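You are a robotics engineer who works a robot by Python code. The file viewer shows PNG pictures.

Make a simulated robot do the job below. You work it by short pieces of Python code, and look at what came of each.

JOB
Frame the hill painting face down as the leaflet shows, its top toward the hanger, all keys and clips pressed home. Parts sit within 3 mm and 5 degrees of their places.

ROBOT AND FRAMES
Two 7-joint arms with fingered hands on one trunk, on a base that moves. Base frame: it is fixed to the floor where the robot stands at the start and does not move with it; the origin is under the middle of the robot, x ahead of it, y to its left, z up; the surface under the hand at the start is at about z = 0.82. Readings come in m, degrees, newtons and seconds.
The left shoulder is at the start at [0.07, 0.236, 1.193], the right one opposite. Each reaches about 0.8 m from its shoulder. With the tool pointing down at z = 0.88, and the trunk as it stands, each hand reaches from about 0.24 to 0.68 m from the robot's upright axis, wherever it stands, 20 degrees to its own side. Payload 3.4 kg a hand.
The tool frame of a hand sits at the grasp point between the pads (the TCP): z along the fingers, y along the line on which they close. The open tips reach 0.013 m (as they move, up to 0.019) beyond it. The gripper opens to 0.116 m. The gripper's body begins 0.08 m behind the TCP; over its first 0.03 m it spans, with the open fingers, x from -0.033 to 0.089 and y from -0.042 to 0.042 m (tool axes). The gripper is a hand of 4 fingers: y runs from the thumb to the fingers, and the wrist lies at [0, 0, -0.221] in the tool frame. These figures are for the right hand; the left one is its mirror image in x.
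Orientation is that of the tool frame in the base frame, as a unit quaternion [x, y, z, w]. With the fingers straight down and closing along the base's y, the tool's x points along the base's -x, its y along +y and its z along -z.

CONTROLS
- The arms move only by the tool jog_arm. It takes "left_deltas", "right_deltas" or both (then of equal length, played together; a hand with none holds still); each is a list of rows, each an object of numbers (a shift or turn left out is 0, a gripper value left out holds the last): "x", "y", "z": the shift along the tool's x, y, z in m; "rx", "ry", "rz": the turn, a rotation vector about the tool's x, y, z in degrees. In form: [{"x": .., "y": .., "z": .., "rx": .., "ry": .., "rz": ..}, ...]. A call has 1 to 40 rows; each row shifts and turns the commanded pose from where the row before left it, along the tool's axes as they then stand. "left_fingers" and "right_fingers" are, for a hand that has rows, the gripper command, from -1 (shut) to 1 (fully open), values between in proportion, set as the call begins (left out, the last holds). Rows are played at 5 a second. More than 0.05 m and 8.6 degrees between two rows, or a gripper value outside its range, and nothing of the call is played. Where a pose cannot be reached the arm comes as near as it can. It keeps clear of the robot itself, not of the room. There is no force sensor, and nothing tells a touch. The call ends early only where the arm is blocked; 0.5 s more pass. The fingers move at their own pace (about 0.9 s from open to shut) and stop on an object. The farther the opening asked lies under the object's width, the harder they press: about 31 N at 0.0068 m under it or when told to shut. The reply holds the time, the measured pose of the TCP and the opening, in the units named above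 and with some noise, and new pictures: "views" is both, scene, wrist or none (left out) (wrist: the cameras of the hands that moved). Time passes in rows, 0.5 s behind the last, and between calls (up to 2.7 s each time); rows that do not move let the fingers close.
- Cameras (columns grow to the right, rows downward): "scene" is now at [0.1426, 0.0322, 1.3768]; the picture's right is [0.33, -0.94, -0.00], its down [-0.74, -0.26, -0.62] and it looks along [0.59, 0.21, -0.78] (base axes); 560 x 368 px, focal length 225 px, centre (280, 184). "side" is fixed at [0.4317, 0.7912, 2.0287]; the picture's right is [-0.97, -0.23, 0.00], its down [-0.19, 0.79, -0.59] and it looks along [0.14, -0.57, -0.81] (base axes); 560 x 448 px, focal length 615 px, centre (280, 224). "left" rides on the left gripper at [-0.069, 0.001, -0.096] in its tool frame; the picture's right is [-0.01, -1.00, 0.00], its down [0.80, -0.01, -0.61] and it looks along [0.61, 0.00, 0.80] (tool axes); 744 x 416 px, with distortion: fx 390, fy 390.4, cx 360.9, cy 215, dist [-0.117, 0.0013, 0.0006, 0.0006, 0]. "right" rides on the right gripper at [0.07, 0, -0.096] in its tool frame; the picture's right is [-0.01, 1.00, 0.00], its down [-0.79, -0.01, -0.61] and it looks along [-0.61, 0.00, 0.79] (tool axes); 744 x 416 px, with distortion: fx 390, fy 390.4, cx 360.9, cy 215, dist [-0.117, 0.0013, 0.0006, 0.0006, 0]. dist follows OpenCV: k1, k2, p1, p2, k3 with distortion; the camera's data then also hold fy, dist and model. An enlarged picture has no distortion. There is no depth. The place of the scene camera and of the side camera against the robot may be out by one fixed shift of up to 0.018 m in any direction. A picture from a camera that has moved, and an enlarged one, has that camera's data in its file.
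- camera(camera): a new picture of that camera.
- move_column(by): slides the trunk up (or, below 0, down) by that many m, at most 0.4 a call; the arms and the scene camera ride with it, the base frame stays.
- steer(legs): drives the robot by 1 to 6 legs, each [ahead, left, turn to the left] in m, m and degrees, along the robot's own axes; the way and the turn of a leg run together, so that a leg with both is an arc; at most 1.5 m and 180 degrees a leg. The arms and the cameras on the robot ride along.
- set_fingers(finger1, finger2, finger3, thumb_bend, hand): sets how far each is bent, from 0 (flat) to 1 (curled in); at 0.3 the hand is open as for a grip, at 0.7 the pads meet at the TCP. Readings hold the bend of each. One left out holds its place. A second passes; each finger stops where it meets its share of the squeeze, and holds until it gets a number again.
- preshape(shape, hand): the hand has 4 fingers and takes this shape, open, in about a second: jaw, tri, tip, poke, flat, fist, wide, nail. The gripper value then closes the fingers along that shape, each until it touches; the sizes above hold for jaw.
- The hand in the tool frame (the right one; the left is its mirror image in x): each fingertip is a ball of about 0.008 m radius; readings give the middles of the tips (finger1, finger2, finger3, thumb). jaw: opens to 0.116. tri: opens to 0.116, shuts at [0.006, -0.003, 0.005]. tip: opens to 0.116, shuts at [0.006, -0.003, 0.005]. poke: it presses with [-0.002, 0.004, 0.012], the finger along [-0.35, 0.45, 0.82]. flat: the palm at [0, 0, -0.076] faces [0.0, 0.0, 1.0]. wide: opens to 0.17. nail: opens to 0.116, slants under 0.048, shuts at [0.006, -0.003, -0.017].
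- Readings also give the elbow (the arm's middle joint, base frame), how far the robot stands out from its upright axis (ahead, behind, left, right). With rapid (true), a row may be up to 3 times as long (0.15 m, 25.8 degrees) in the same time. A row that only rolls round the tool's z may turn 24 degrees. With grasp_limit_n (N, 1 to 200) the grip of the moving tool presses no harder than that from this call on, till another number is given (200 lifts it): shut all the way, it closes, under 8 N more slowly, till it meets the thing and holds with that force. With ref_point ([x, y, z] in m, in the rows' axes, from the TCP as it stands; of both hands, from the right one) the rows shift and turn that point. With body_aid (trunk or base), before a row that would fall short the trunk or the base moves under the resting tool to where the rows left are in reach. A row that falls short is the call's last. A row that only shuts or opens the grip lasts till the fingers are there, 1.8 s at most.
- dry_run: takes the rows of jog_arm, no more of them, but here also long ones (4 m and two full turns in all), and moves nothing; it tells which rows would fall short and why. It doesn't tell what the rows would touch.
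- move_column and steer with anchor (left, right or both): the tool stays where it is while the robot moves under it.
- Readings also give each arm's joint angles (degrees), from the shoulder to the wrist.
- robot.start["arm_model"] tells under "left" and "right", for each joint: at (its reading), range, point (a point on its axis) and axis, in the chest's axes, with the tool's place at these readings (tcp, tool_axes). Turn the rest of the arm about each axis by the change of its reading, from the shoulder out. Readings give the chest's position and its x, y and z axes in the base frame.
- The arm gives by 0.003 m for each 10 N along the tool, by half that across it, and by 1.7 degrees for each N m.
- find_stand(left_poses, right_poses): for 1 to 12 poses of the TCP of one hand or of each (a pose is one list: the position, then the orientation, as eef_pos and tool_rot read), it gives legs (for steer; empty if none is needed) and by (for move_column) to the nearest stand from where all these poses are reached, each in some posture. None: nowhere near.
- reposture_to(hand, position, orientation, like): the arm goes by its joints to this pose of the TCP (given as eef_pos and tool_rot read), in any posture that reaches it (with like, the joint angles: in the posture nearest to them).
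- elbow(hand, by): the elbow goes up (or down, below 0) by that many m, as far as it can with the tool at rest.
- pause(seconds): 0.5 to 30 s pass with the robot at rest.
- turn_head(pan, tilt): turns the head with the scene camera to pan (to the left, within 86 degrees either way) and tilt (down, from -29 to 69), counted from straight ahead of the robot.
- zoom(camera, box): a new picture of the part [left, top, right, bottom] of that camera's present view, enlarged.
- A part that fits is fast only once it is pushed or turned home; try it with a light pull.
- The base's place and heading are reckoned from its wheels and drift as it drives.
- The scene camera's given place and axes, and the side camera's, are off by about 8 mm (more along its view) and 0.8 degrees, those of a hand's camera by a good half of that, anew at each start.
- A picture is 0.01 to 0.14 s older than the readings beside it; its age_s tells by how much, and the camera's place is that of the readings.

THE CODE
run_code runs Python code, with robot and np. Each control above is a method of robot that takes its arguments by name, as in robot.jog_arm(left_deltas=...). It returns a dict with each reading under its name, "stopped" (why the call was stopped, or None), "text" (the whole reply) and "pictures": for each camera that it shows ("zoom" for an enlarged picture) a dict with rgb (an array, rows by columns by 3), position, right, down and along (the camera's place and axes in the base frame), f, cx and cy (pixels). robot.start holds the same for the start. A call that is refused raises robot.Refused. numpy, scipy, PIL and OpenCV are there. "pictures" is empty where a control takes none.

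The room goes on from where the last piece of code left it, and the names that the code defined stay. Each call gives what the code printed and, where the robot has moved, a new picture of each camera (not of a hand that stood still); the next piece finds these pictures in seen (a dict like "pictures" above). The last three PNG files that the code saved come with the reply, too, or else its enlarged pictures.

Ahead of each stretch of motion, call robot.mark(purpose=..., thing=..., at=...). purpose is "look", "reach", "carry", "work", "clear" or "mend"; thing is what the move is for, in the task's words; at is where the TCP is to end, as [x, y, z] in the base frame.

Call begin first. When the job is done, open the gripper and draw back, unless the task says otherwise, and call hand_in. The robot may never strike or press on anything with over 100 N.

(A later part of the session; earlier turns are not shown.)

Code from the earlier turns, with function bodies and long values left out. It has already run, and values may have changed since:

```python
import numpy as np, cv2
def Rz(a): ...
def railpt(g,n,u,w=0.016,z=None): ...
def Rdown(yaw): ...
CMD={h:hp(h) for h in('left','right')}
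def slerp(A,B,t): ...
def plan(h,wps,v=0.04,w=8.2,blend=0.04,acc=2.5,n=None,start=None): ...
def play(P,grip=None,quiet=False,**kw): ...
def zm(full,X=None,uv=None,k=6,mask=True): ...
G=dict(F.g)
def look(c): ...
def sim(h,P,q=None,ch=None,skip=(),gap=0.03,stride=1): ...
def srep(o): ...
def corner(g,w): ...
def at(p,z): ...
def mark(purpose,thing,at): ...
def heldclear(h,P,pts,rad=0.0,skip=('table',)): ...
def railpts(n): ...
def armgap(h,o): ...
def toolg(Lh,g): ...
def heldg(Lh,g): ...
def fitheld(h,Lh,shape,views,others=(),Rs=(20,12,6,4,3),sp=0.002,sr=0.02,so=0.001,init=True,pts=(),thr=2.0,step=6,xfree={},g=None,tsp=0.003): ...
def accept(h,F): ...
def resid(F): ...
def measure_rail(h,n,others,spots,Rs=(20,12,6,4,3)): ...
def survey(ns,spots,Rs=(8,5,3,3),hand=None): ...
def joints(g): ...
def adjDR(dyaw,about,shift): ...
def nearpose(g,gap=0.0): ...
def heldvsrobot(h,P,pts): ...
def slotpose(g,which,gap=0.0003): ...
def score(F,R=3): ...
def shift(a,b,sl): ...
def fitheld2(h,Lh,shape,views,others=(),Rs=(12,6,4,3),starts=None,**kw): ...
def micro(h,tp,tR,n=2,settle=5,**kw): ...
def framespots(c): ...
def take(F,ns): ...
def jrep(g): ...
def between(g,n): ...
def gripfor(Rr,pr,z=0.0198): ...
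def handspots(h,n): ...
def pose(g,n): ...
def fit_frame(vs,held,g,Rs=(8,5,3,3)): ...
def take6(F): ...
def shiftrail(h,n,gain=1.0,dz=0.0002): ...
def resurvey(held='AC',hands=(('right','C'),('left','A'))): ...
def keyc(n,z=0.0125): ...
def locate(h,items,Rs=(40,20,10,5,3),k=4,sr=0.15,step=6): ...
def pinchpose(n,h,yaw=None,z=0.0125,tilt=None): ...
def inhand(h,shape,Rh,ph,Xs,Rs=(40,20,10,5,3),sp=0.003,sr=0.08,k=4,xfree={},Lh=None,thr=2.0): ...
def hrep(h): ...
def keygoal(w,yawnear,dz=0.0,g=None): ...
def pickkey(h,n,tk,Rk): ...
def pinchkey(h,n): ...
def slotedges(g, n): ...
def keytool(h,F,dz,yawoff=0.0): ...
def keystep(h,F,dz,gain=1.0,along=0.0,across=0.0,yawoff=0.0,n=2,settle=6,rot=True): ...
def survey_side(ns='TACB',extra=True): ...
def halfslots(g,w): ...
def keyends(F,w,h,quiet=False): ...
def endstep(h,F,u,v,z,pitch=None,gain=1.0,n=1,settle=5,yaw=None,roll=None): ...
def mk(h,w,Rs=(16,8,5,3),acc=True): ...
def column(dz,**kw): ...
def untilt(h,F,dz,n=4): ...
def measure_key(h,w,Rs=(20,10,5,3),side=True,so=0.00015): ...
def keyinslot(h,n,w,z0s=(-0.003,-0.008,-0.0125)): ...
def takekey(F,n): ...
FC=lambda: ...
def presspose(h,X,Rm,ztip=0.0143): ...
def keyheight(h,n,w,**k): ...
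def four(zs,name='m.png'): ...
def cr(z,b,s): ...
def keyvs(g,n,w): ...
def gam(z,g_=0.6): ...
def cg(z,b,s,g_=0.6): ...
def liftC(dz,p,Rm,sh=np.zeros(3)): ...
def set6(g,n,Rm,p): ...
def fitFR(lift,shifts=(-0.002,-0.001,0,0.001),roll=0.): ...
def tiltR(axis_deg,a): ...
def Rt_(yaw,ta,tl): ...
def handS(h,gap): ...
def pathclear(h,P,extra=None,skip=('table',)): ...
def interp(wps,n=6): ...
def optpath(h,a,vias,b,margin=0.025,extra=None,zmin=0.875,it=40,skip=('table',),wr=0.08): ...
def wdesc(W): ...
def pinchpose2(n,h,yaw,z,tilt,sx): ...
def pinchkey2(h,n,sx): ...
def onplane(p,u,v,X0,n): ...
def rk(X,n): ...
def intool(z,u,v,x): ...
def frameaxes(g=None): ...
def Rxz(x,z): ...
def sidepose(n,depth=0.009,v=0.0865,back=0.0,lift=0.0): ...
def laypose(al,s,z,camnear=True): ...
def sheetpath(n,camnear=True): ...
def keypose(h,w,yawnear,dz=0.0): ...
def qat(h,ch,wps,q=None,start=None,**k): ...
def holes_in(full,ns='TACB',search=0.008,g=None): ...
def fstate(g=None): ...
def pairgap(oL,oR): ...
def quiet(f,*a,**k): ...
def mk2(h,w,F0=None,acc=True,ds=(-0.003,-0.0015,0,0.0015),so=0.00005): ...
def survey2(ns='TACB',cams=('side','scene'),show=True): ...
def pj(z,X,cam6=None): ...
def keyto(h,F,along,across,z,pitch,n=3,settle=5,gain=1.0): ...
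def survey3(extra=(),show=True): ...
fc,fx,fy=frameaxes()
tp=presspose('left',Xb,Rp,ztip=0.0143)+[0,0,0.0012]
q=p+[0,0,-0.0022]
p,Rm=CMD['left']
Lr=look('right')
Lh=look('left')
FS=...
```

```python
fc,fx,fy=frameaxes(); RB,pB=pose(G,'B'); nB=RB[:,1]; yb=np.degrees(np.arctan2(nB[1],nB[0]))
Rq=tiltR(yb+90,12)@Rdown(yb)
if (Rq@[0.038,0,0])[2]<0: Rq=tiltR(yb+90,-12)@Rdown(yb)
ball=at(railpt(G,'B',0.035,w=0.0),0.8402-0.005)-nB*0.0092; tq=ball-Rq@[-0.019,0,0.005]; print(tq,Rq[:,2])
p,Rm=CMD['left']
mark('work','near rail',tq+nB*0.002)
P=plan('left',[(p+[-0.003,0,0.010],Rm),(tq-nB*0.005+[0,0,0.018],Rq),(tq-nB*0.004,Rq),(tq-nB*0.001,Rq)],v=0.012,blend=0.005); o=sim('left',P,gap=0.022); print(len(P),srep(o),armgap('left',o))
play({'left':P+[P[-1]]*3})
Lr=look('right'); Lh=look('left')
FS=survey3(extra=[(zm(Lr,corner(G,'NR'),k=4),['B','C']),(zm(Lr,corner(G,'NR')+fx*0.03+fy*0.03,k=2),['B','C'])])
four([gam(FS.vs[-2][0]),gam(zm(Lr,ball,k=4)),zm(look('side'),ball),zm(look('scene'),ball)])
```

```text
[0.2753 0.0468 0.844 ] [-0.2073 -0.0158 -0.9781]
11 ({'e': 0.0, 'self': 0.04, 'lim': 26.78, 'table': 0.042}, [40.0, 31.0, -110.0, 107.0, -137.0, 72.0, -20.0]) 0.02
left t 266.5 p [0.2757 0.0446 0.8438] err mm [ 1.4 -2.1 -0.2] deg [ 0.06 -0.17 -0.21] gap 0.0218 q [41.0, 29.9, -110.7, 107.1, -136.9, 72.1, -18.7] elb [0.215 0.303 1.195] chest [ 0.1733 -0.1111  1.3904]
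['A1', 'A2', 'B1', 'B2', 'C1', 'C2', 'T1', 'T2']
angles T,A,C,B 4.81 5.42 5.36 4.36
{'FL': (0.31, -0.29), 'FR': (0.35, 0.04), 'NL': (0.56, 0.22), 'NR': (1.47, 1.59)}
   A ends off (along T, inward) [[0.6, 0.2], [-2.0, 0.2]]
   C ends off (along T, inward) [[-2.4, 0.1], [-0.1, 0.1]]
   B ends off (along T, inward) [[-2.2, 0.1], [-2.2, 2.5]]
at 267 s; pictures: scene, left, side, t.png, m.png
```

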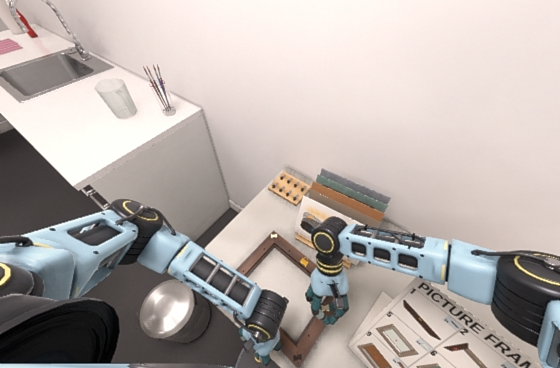

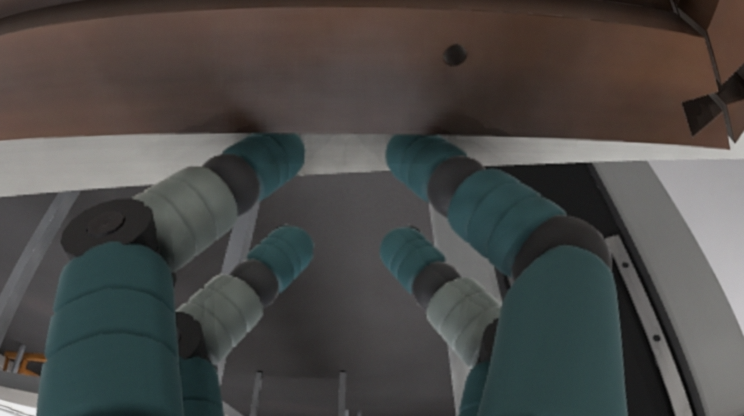

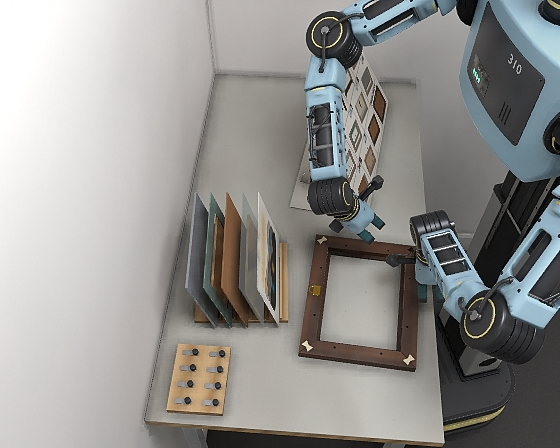

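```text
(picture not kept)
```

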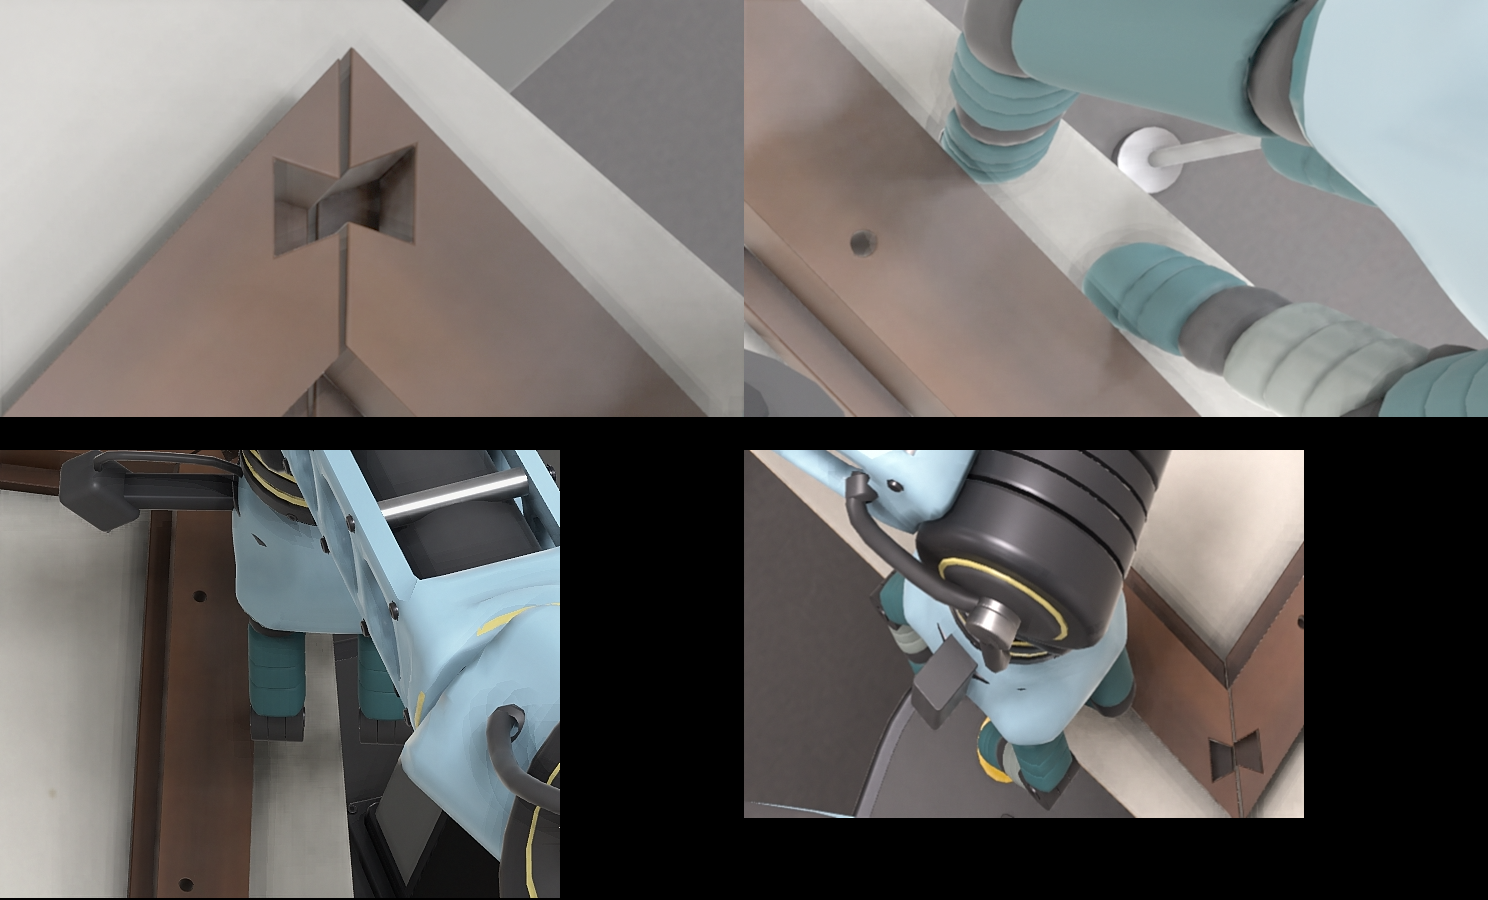

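```python
p,Rm=CMD['left']
micro('left',p+nB*0.0024,Rm,2,4)
Lr=look('right')
FS=survey3(extra=[(zm(Lr,corner(G,'NR'),k=4),['B','C']),(zm(Lr,corner(G,'NR')+fx*0.03+fy*0.03,k=2),['B','C'])])
four([gam(FS.vs[-2][0]),gam(zm(Lr,ball,k=4))])
```

```text
step [2.39 0.18 0.  ] 0.0
['A1', 'A2', 'B1', 'B2', 'C1', 'C2', 'T1', 'T2']
angles T,A,C,B 4.81 5.42 5.36 4.5
{'FL': (0.32, -0.28), 'FR': (0.37, 0.03), 'NL': (0.5, 0.23), 'NR': (0.98, 1.04)}
   A ends off (along T, inward) [[0.6, 0.2], [-2.0, 0.2]]
   C ends off (along T, inward) [[-2.4, 0.1], [-0.1, 0.1]]
   B ends off (along T, inward) [[-2.2, 0.1], [-2.2, 1.7]]
at 268 s; pictures: scene, side, t.png, m.png
```

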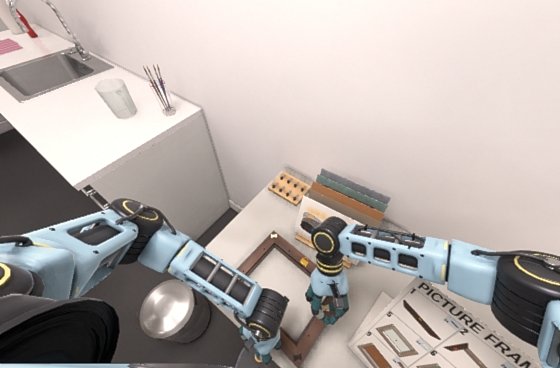

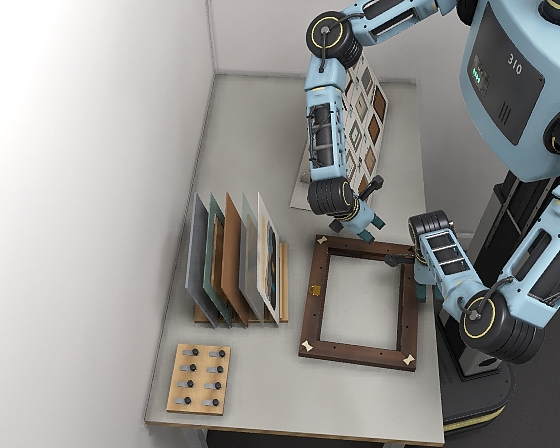

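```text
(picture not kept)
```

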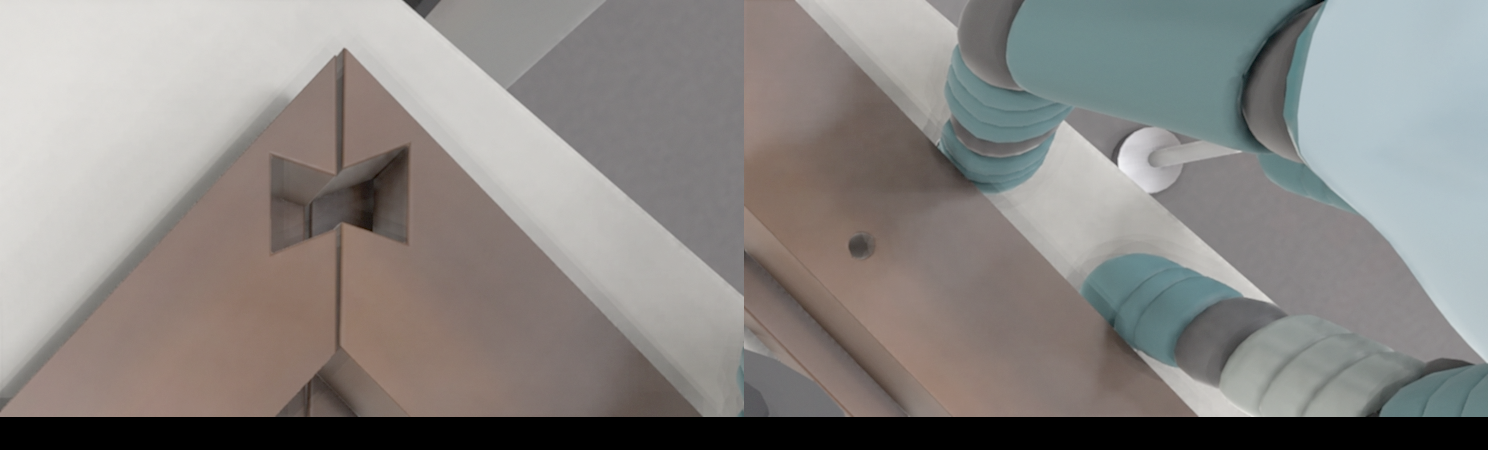

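```python
p,Rm=CMD['left']
micro('left',p+nB*0.0009,Rm,1,4)
Lr=look('right')
FS=survey3(extra=[(zm(Lr,corner(G,'NR'),k=4),['B','C']),(zm(Lr,corner(G,'NR')+fx*0.03+fy*0.03,k=2),['B','C'])])
four([gam(FS.vs[-2][0]),gam(zm(Lr,ball,k=4))])
```

```text
step [0.9  0.07 0.  ] 0.0
['A1', 'A2', 'B1', 'B2', 'C1', 'C2', 'T1', 'T2']
angles T,A,C,B 4.81 5.4 5.36 4.72
{'FL': (0.3, -0.27), 'FR': (0.44, 0.49), 'NL': (0.42, 0.3), 'NR': (0.68, 0.1)}
   A ends off (along T, inward) [[0.6, 0.2], [-1.9, 0.2]]
   C ends off (along T, inward) [[-2.8, -0.2], [-0.5, -0.2]]
   B ends off (along T, inward) [[-2.2, 0.1], [-2.2, 0.5]]
at 269 s; pictures: scene, side, t.png, m.png
```

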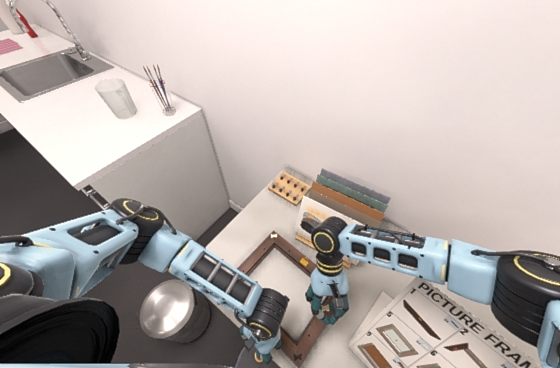

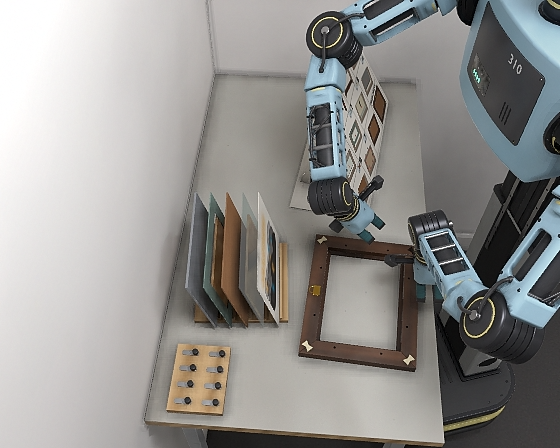

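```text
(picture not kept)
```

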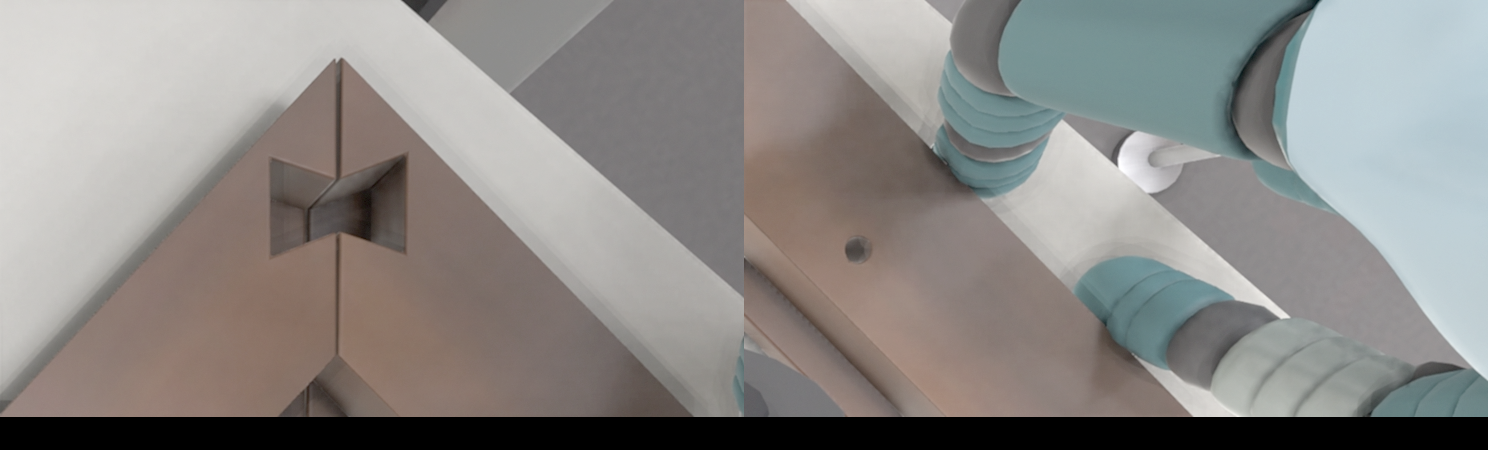

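```python
p,Rm=CMD['left']
gr=keypose('right','NR',-41,0.007)
mark('carry','key',gr[0])
parkL=(np.array([0.30,0.25,0.92]),Rt_(-25,0,0))
PL=plan('left',[(p-nB*0.004+[0,0,0.004],Rm),(p-nB*0.004+[0,0.005,0.03],Rm),(np.array([0.28,0.16,0.91]),slerp(Rm,parkL[1],0.4)),parkL],v=0.035,blend=0.01)
PR=[CMD['right']]*4+plan('right',[(gr[0]+[0.012,0,0.025],gr[1]),gr],n=len(PL)-2,blend=0.012); PL=PL+[PL[-1]]*(len(PR)-len(PL))
oL=sim('left',PL,gap=0.022); oR=sim('right',PR,gap=0.02); print(len(PL),srep(oL),srep(oR),pairgap(oL,oR))
play({'left':PL+[PL[-1]]*4,'right':PR+[PR[-1]]*4})
F=mk2('right','NR',ds=(-0.002,0,0.002))
four([np.array(F.draw(F.vs[i][0],F.vs[i][1],scale=1)) for i in (0,1,2,3)])
```

```text
12 ({'e': 0.0, 'self': 0.039, 'lim': 18.613, 'table': 0.047}, [63.0, 70.0, -115.0, 123.0, -131.0, 56.0, -73.0]) ({'e': 0.0, 'lim': 28.866, 'leaf': 0.054, 'table': 0.059}, [52.0, 6.0, -115.0, 85.0, 83.0, -76.0, -27.0]) 0.024
left t 272.2 p [0.3018 0.2509 0.9215] err mm [1.8 0.9 1.5] deg [-0.05 -0.22  0.05] gap 0.022 q [61.6, 69.9, -113.6, 123.5, -131.8, 56.8, -73.2] elb [0.104 0.396 1.325] chest [ 0.1724 -0.1116  1.3907]
right t 272.2 p [ 0.3199 -0.0577  0.8717] err mm [ 0.2  2.8 -1. ] deg [-0.13  0.12  0.07] gap 0.005 q [51.3, 5.4, -114.8, 83.7, 82.6, -75.7, -27.7] elb [ 0.527 -0.199  1.211] chest [ 0.1724 -0.1116  1.3907]
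   start -0.002 956 [3.77, 1.78, 6.57]
   start 0 956 [3.77, 1.78, 6.61]
   start 0.002 961 [3.75, 1.78, 6.57]
   {'near': ('C', 3.75, 1.78, 6.57), 'far': ('B', -2.6, 1.8, 6.81)} pitch,yaw,roll [ 0.7  0.1 -0.5]
d [-3.17  1.84  6.69] r [-0.5  0.7  0.4] [('ri', 'H', 126, 0.33), ('ri', 'H', 39, 0.32), ('sc', 'H', 21, 0.7)]
true-cmd [-0.99  3.39 -0.64] [0.06 0.26 0.47] true-reading [-1.23  0.58  0.39] [0.19 0.14 0.39]
at 272 s; pictures: scene, right, left, side, t.png, m.png
```

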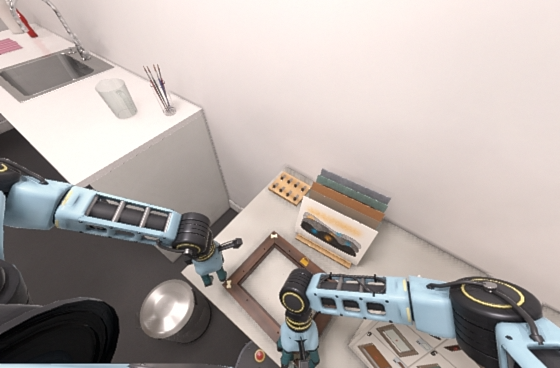

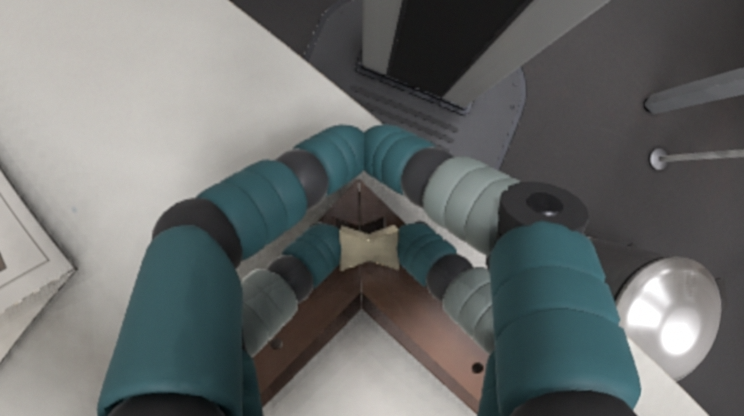

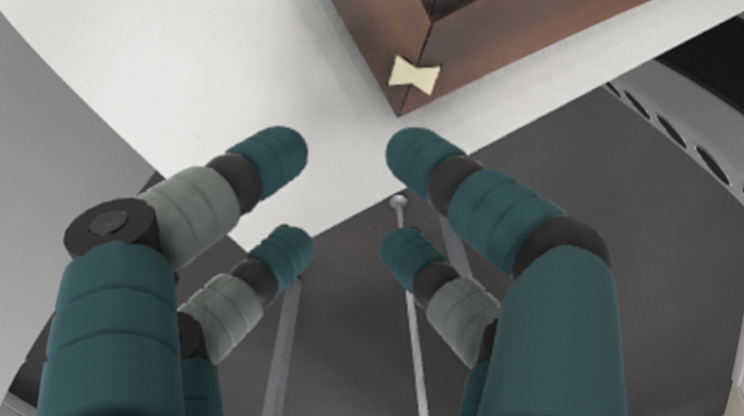

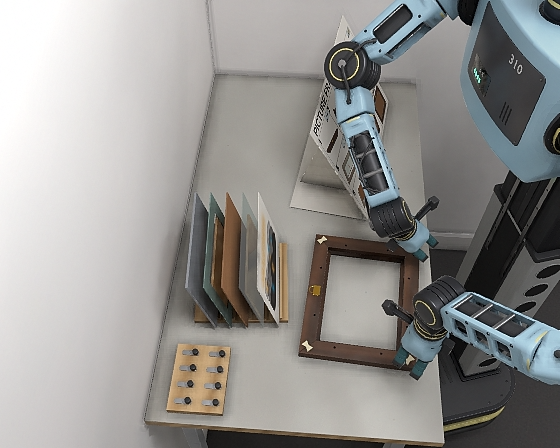

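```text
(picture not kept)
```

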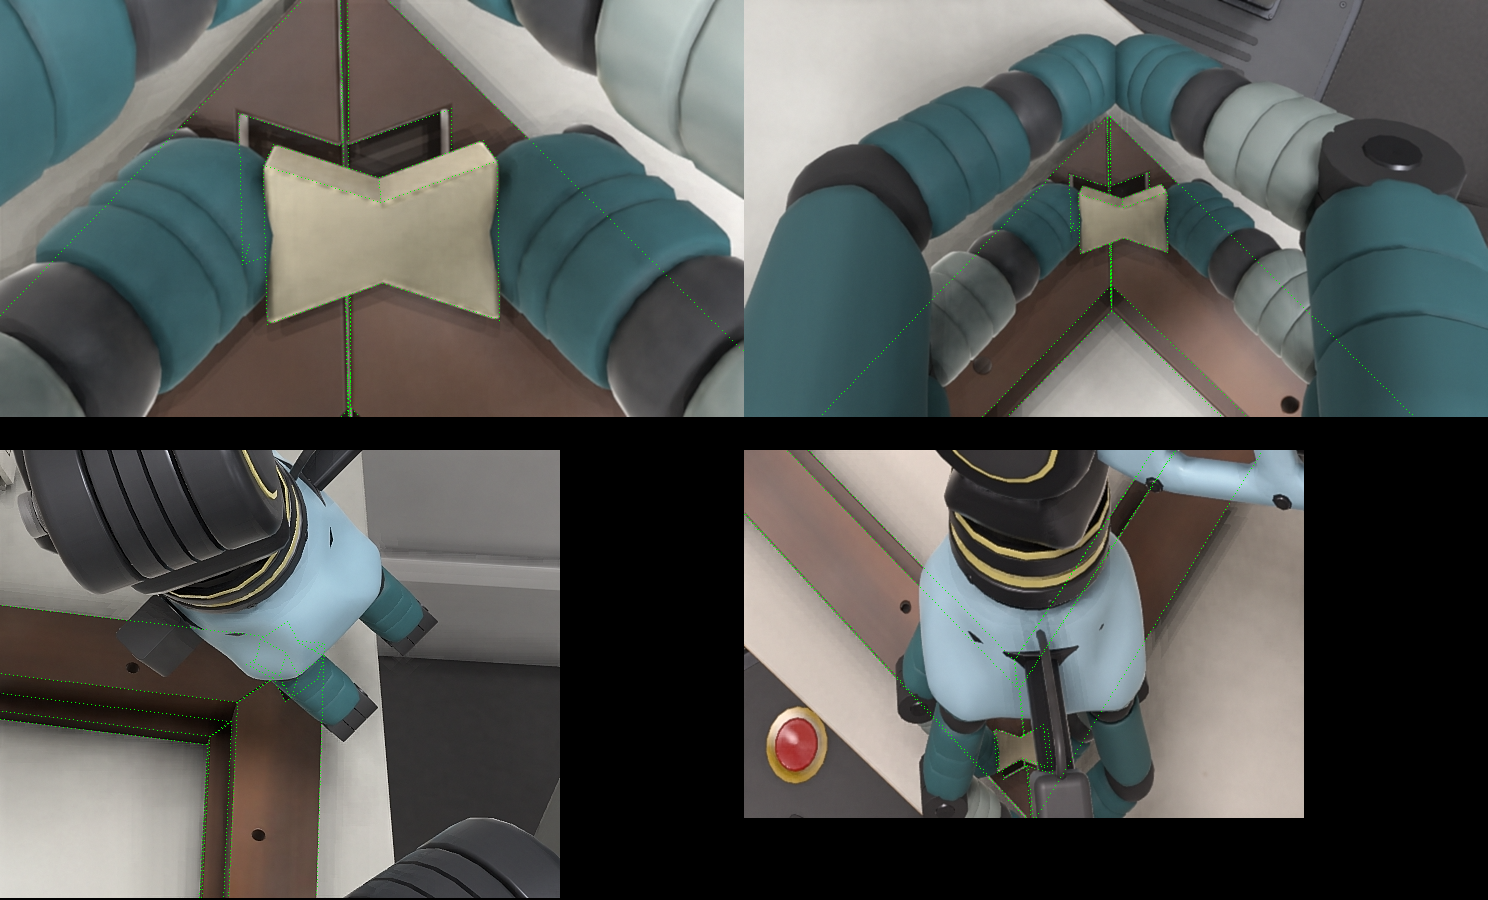

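```python
keyto('right',F,0,0,1.0,0,n=2,settle=5,gain=0.95)
F=mk2('right','NR',ds=(-0.002,0.002))
four([np.array(F.draw(F.vs[i][0],F.vs[i][1],scale=1)) for i in (0,3)]+[gam(F.vs[0][0])])
```

```text
step [ 1.19 -3.28 -5.69] 0.9
   start -0.002 894 [-0.24, -0.3, -0.39]
   start 0.002 898 [-0.1, -0.94, 1.93]
   {'near': ('C', -0.1, -0.94, 1.93), 'far': ('B', 1.29, -0.49, 1.82)} pitch,yaw,roll [-0.3 -1.2  0.4]
d [ 0.7  -0.66  1.88] r [ 0.4 -0.3 -0.9] [('ri', 'H', 123, 0.32), ('ri', 'H', 39, 0.16), ('sc', 'H', 19, 0.99)]
true-cmd [-0.01 -1.22  0.68] [ 0.4  -0.05 -0.58] true-reading [-0.52 -1.02  0.78] [ 0.48 -0.12 -0.1 ]
at 274 s; pictures: scene, right, side, t.png, m.png
```

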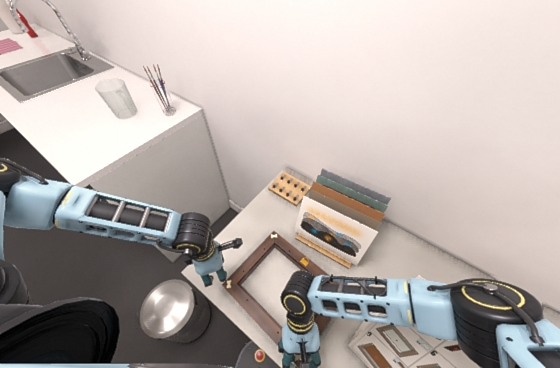

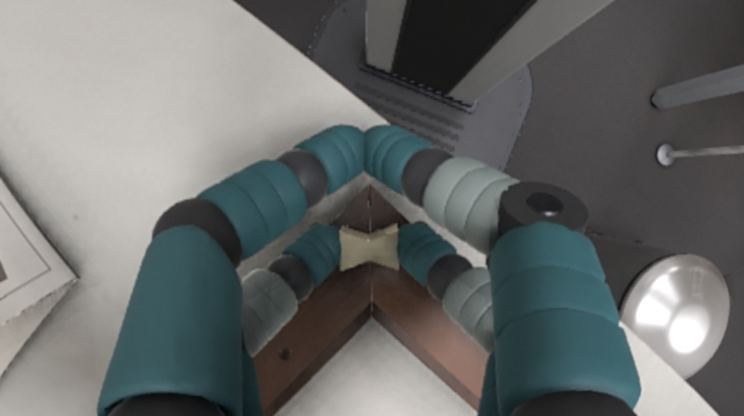

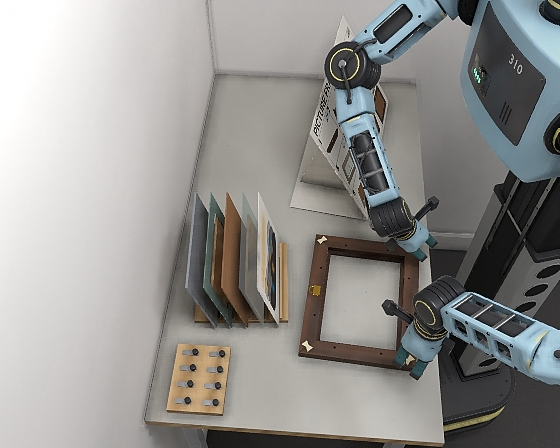

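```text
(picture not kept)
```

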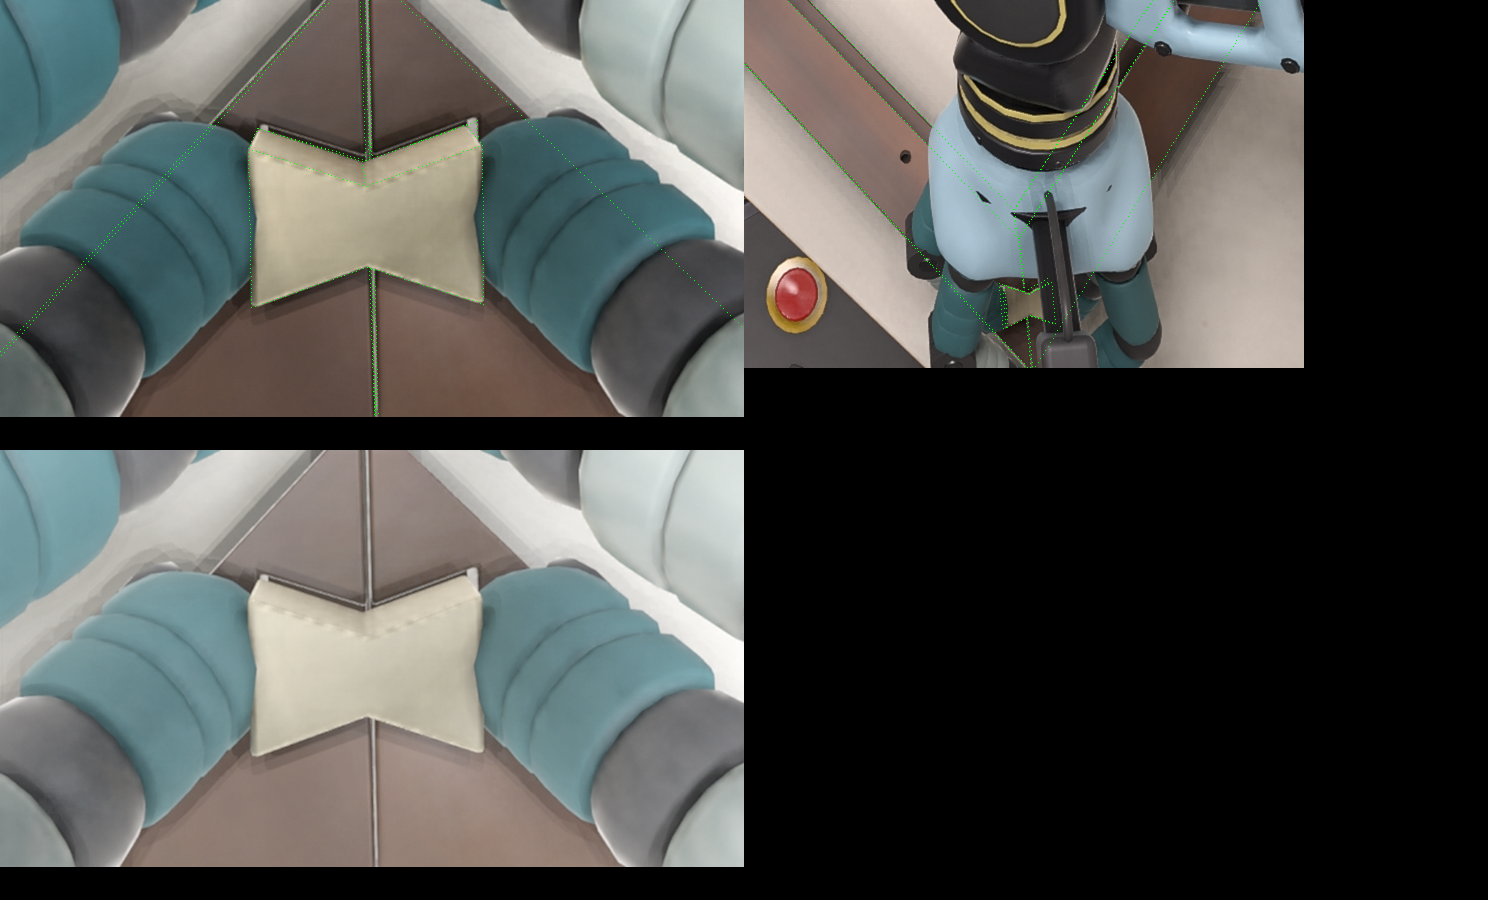

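```python
p,Rm=CMD['right']; Rm=Rz(np.radians(0.4))@Rm if False else Rm
d=F.Rk@np.array([-0.57,0.12,0])/1000
play({'right':[(p+d+[0,0,-0.0003],Rm),(p+d+[0,0,-0.0006],Rm),(p+d+[0,0,-0.002],Rm)]+[(p+d+[0,0,-0.0034],Rm)]*5})
Lr=look('right'); z4=zm(Lr,uv=(370,235),k=6)
four([gam(z4),gam(zm(look('scene'),corner(G,'NR')))])
F=mk2('right','NR',ds=(-0.002,0,0.002),acc=False)
```

```text
right t 275.4 p [ 0.3202 -0.0626  0.864 ] err mm [ 1.2 -1.5  0.4] deg [-0.41  0.04  0.21] gap 0.0049 q [50.6, 5.5, -115.4, 83.2, 81.6, -74.9, -27.1] elb [ 0.524 -0.2    1.204] chest [ 0.1725 -0.1117  1.3907]
   start -0.002 959 [0.71, -0.84, 0.21]
   start 0 960 [0.71, -0.85, 0.29]
   start 0.002 960 [0.71, -0.85, 0.29]
   {'near': ('C', 0.71, -0.85, 0.29), 'far': ('B', 0.44, -0.54, -0.08)} pitch,yaw,roll [-1.1 -0.9  0. ]
d [-0.13 -0.64  0.11] r [ 0.  -1.1 -0.6] [('ri', 'H', 124, 0.3), ('ri', 'H', 39, 0.26), ('sc', 'H', 16, 0.85)]
at 275 s; pictures: scene, side, m.png, t.png
```

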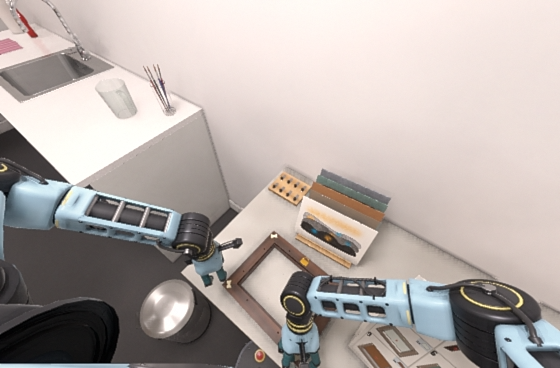

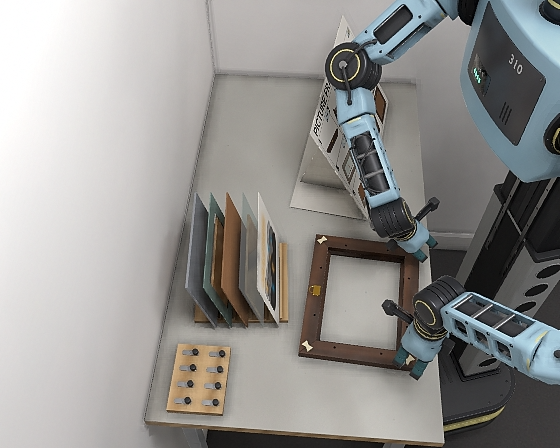

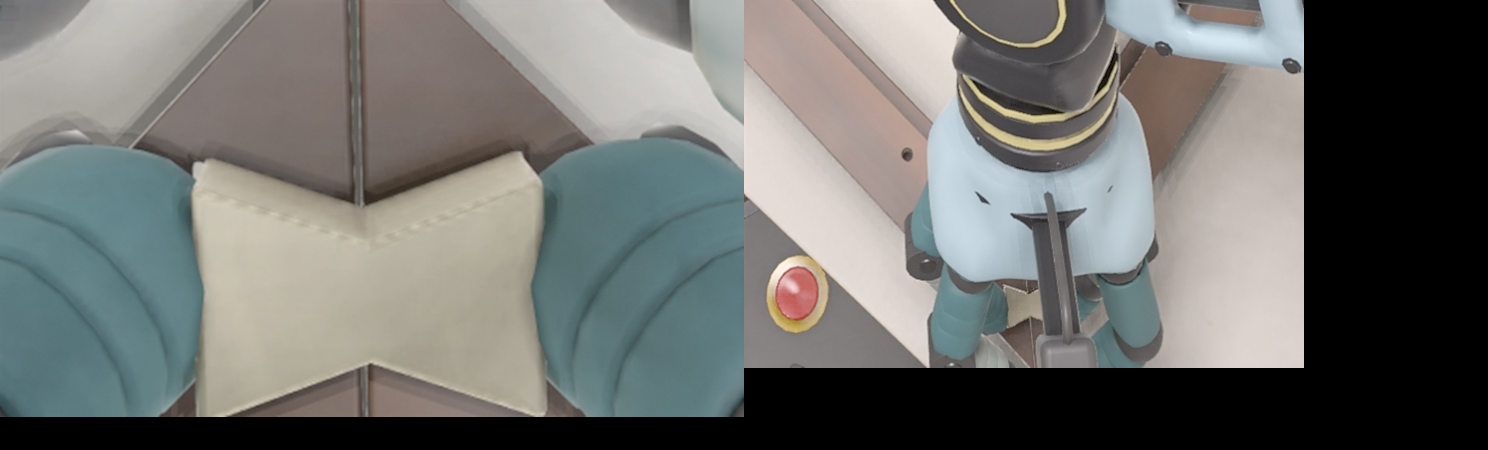

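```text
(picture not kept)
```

```python
p,Rm=CMD['right']; d=F.Rk@np.array([0.05,0.7,0])/1000; print(d@(FC()-p))
play({'right':[(p+[0,0,0.0016],Rm),(p+[0,0,0.0018]+d*0.5,Rm),(p+[0,0,0.0018]+d,Rm),(p+[0,0,0.0016]+d,Rm),(p+[0,0,0.0006]+d,Rm)]+[(p+[0,0,-0.0002]+d,Rm)]*4})
Lr=look('right'); z4=zm(Lr,uv=(370,235),k=6)
F=mk2('right','NR',ds=(-0.002,0,0.002),acc=False)
four([gam(z4),gam(zm(look('scene'),corner(G,'NR')))])
```

```text
0.00012851266531044528
right t 277.3 p [ 0.3201 -0.0631  0.8643] err mm [ 0.6 -2.5  0.9] deg [-0.41  0.04  0.21] gap 0.0049 q [50.6, 5.7, -115.4, 83.4, 81.5, -75.0, -27.0] elb [ 0.525 -0.201  1.209] chest [ 0.1724 -0.1116  1.3907]
   start -0.002 933 [0.48, -0.4, -1.91]
   start 0 934 [0.58, -1.38, 0.21]
   start 0.002 942 [0.57, -1.42, 0.52]
   {'near': ('C', 0.57, -1.42, 0.52), 'far': ('B', 0.54, -1.06, 0.22)} pitch,yaw,roll [-0.9 -1.1 -0.2]
d [-0.01 -1.19  0.37] r [-0.2 -0.9 -0.8] [('ri', 'H', 124, 0.3), ('ri', 'H', 39, 0.28), ('sc', 'H', 19, 0.75)]
at 277 s; pictures: scene, side, t.png, m.png
```

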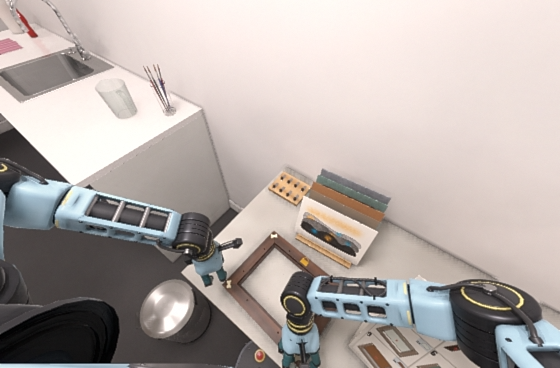

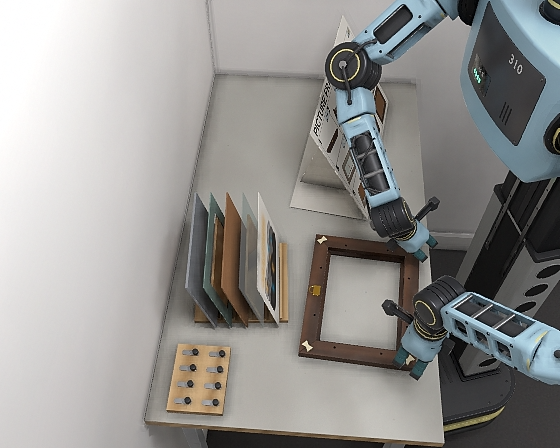

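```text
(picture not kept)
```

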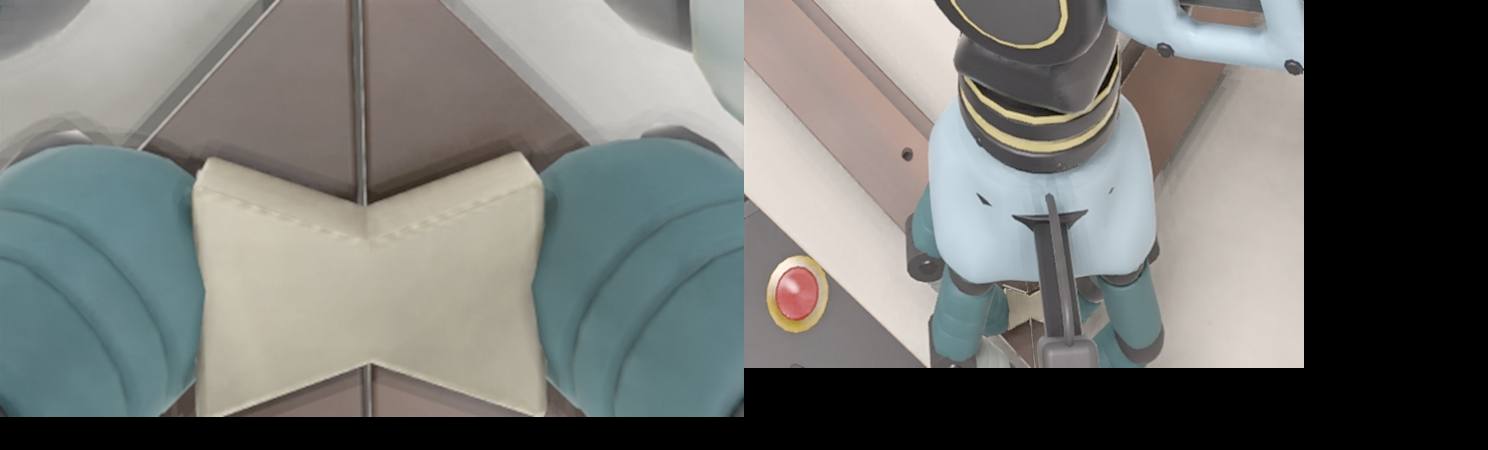

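```python
p,Rm=CMD['right']; d=F.Rk@np.array([0.0,1.2,0])/1000
play({'right':[(p+[0,0,0.0022]+d*0.3,Rm),(p+[0,0,0.0024]+d,Rm)]+[(p+[0,0,0.0024]+d,Rm)]*4})
Lr=look('right'); z4=zm(Lr,uv=(370,235),k=6)
F=mk2('right','NR',ds=(-0.002,0,0.002),acc=False)
four([gam(z4),gam(zm(look('scene'),corner(G,'NR')))])
```

```text
right t 278.6 p [ 0.3189 -0.06    0.8663] err mm [-1.4 -0.4  0.5] deg [-0.44  0.02  0.11] gap 0.0049 q [50.7, 5.6, -115.3, 83.4, 81.6, -75.2, -27.0] elb [ 0.523 -0.201  1.209] chest [ 0.1724 -0.1116  1.3907]
   start -0.002 886 [-0.29, 0.24, 0.99]
   start 0 887 [-0.28, 0.24, 1.01]
   start 0.002 856 [-0.29, 0.26, 1.05]
   {'near': ('B', -0.28, 0.24, 1.01), 'far': ('C', 1.58, 0.34, 0.78)} pitch,yaw,roll [-0.7  0.2  0.4]
d [-0.93 -0.24  0.89] r [-0.4  0.7 -0.1] [('ri', 'H', 123, 0.35), ('ri', 'H', 38, 0.29), ('sc', 'H', 19, 0.99)]
at 279 s; pictures: scene, side, t.png, m.png
```

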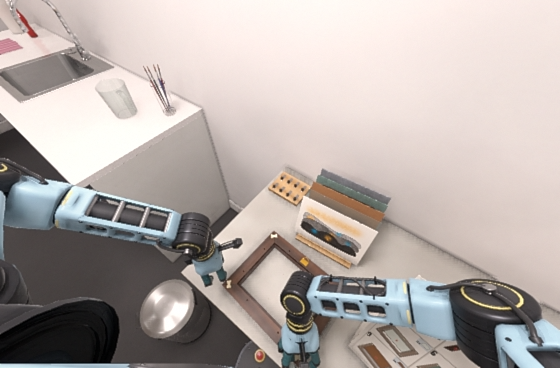

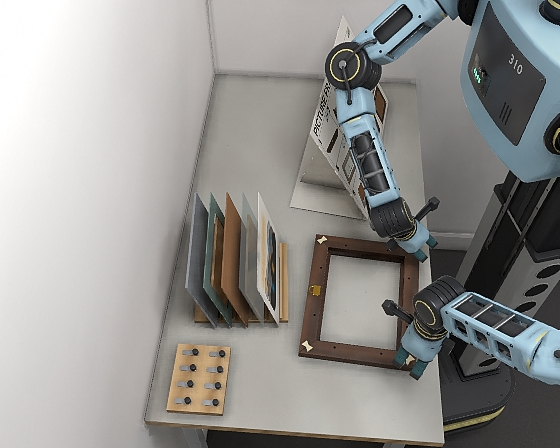

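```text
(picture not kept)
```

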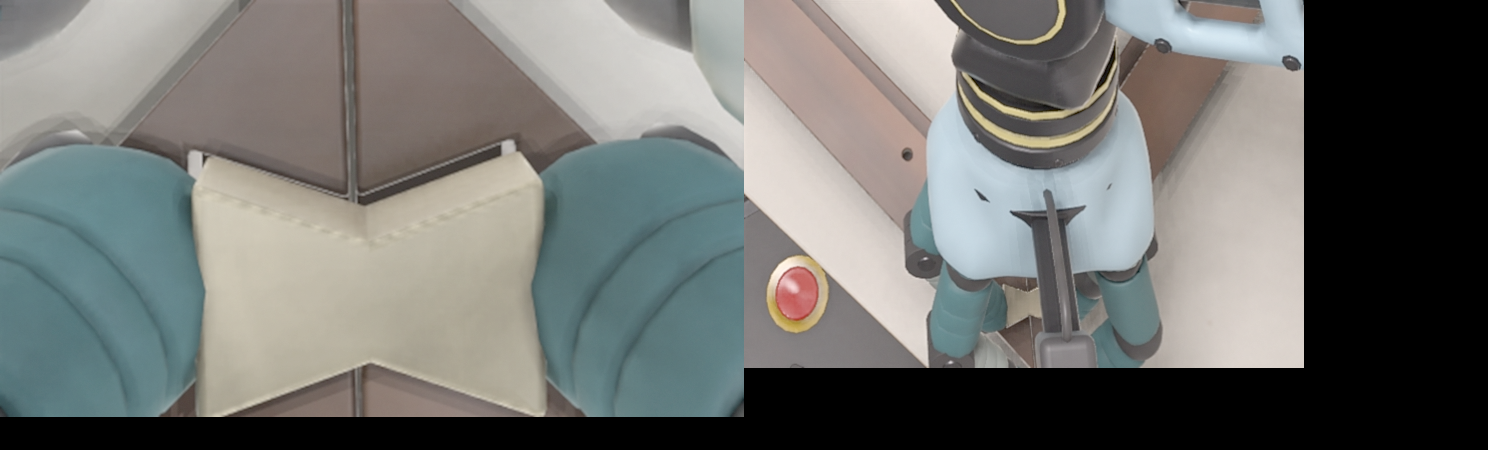

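```python
p,Rm=CMD['right']; K=lambda a,b,z:(p+F.Rk@np.array([0.93+a,0.35+b,z])/1000,Rm)
P=[K(0,0,-0.3),K(0,0,-1.2),K(0,0.5,-1.5),K(0.45,0.15,-1.7),K(0.2,-0.4,-1.9),K(-0.45,-0.15,-2.1),K(-0.2,0.4,-2.3),K(0,0.1,-2.8)]
play({'right':P+[P[-1]]*3})
Lr=look('right'); z4=zm(Lr,uv=(370,235),k=6)
F=mk2('right','NR',ds=(-0.003,-0.0015,0,0.002),acc=False)
four([gam(z4),gam(zm(look('scene'),corner(G,'NR')))])
```

```text
right t 280.9 p [ 0.3217 -0.0603  0.8644] err mm [ 0.4 -0.5  1.4] deg [-0.39 -0.08  0.13] gap 0.0049 q [50.6, 5.6, -115.2, 82.8, 81.6, -75.1, -27.7] elb [ 0.527 -0.199  1.205] chest [ 0.1719 -0.112   1.3908]
   start -0.003 923 [-0.32, 0.83, 0.16]
   start -0.0015 922 [-0.32, 0.83, 0.13]
   start 0 924 [-0.32, 0.82, 0.17]
   start 0.002 923 [-0.32, 0.83, 0.17]
   {'near': ('C', -0.32, 0.82, 0.17), 'far': ('B', 1.38, 1.12, 0.21)} pitch,yaw,roll [ 0.1 -1.   1.1]
d [0.85 1.02 0.19] r [ 1.1  0.1 -0.7] [('ri', 'H', 125, 0.34), ('ri', 'H', 39, 0.27), ('sc', 'H', 21, 0.51)]
at 281 s; pictures: scene, side, t.png, m.png
```

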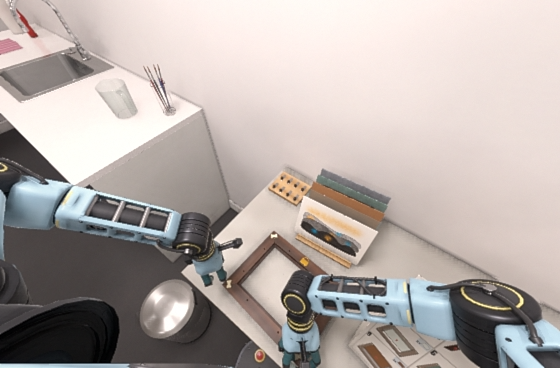

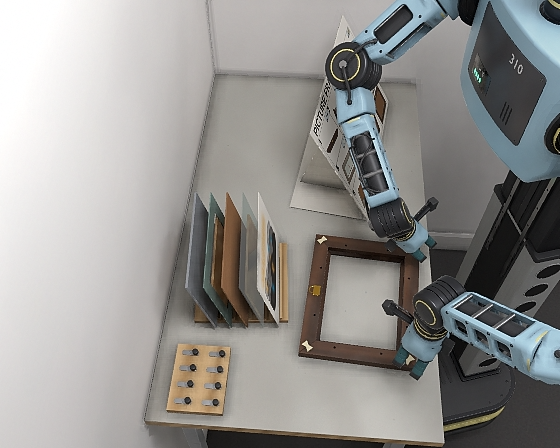

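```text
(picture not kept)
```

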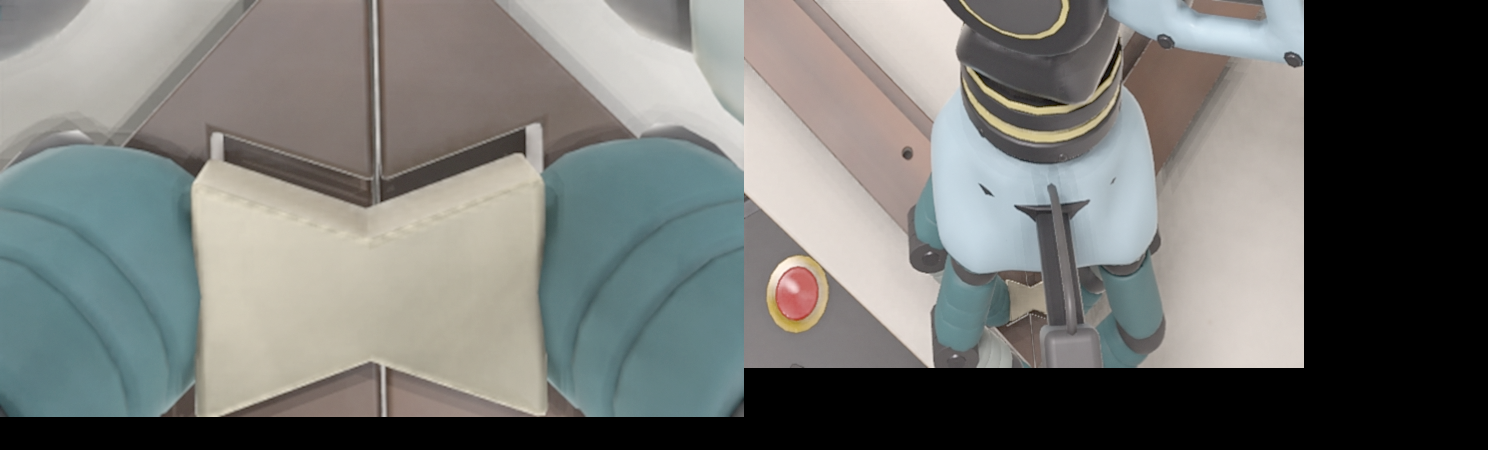

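```python
p,Rm=CMD['right']; K=lambda a,b,z:(p+F.Rk@np.array([a,b,z])/1000,Rm)
P=[K(-0.3,-0.35,0.5),K(-0.6,-0.7,0.6),K(-0.9,-1.05,0.6),K(-1.15,-1.4,0.6)]
play({'right':P+[P[-1]]*3})
Lr=look('right'); z4=zm(Lr,uv=(370,235),k=6)
F=mk2('right','NR',ds=(-0.003,-0.0015,0,0.002),acc=False)
four([gam(z4),gam(zm(look('scene'),corner(G,'NR')))])
```

```text
right t 282.4 p [ 0.3197 -0.0608  0.8628] err mm [ 0.2 -0.6 -0.8] deg [-0.54 -0.02  0.14] gap 0.0049 q [50.5, 5.6, -115.2, 83.0, 81.4, -75.1, -27.2] elb [ 0.527 -0.199  1.205] chest [ 0.1726 -0.1117  1.3907]
   start -0.003 961 [0.18, 0.68, -0.52]
   start -0.0015 962 [0.18, 0.68, -0.5]
   start 0 962 [0.18, 0.68, -0.54]
   start 0.002 962 [0.17, 0.68, -0.54]
   {'near': ('C', 0.18, 0.68, -0.5), 'far': ('B', 0.99, 1.24, -0.92)} pitch,yaw,roll [-1.2 -1.5  4. ]
d [ 0.41  1.01 -0.71] r [ 4.  -1.2 -1.1] [('ri', 'H', 119, 0.32), ('ri', 'H', 38, 0.24), ('sc', 'H', 18, 0.56)]
at 282 s; pictures: scene, side, t.png, m.png
```

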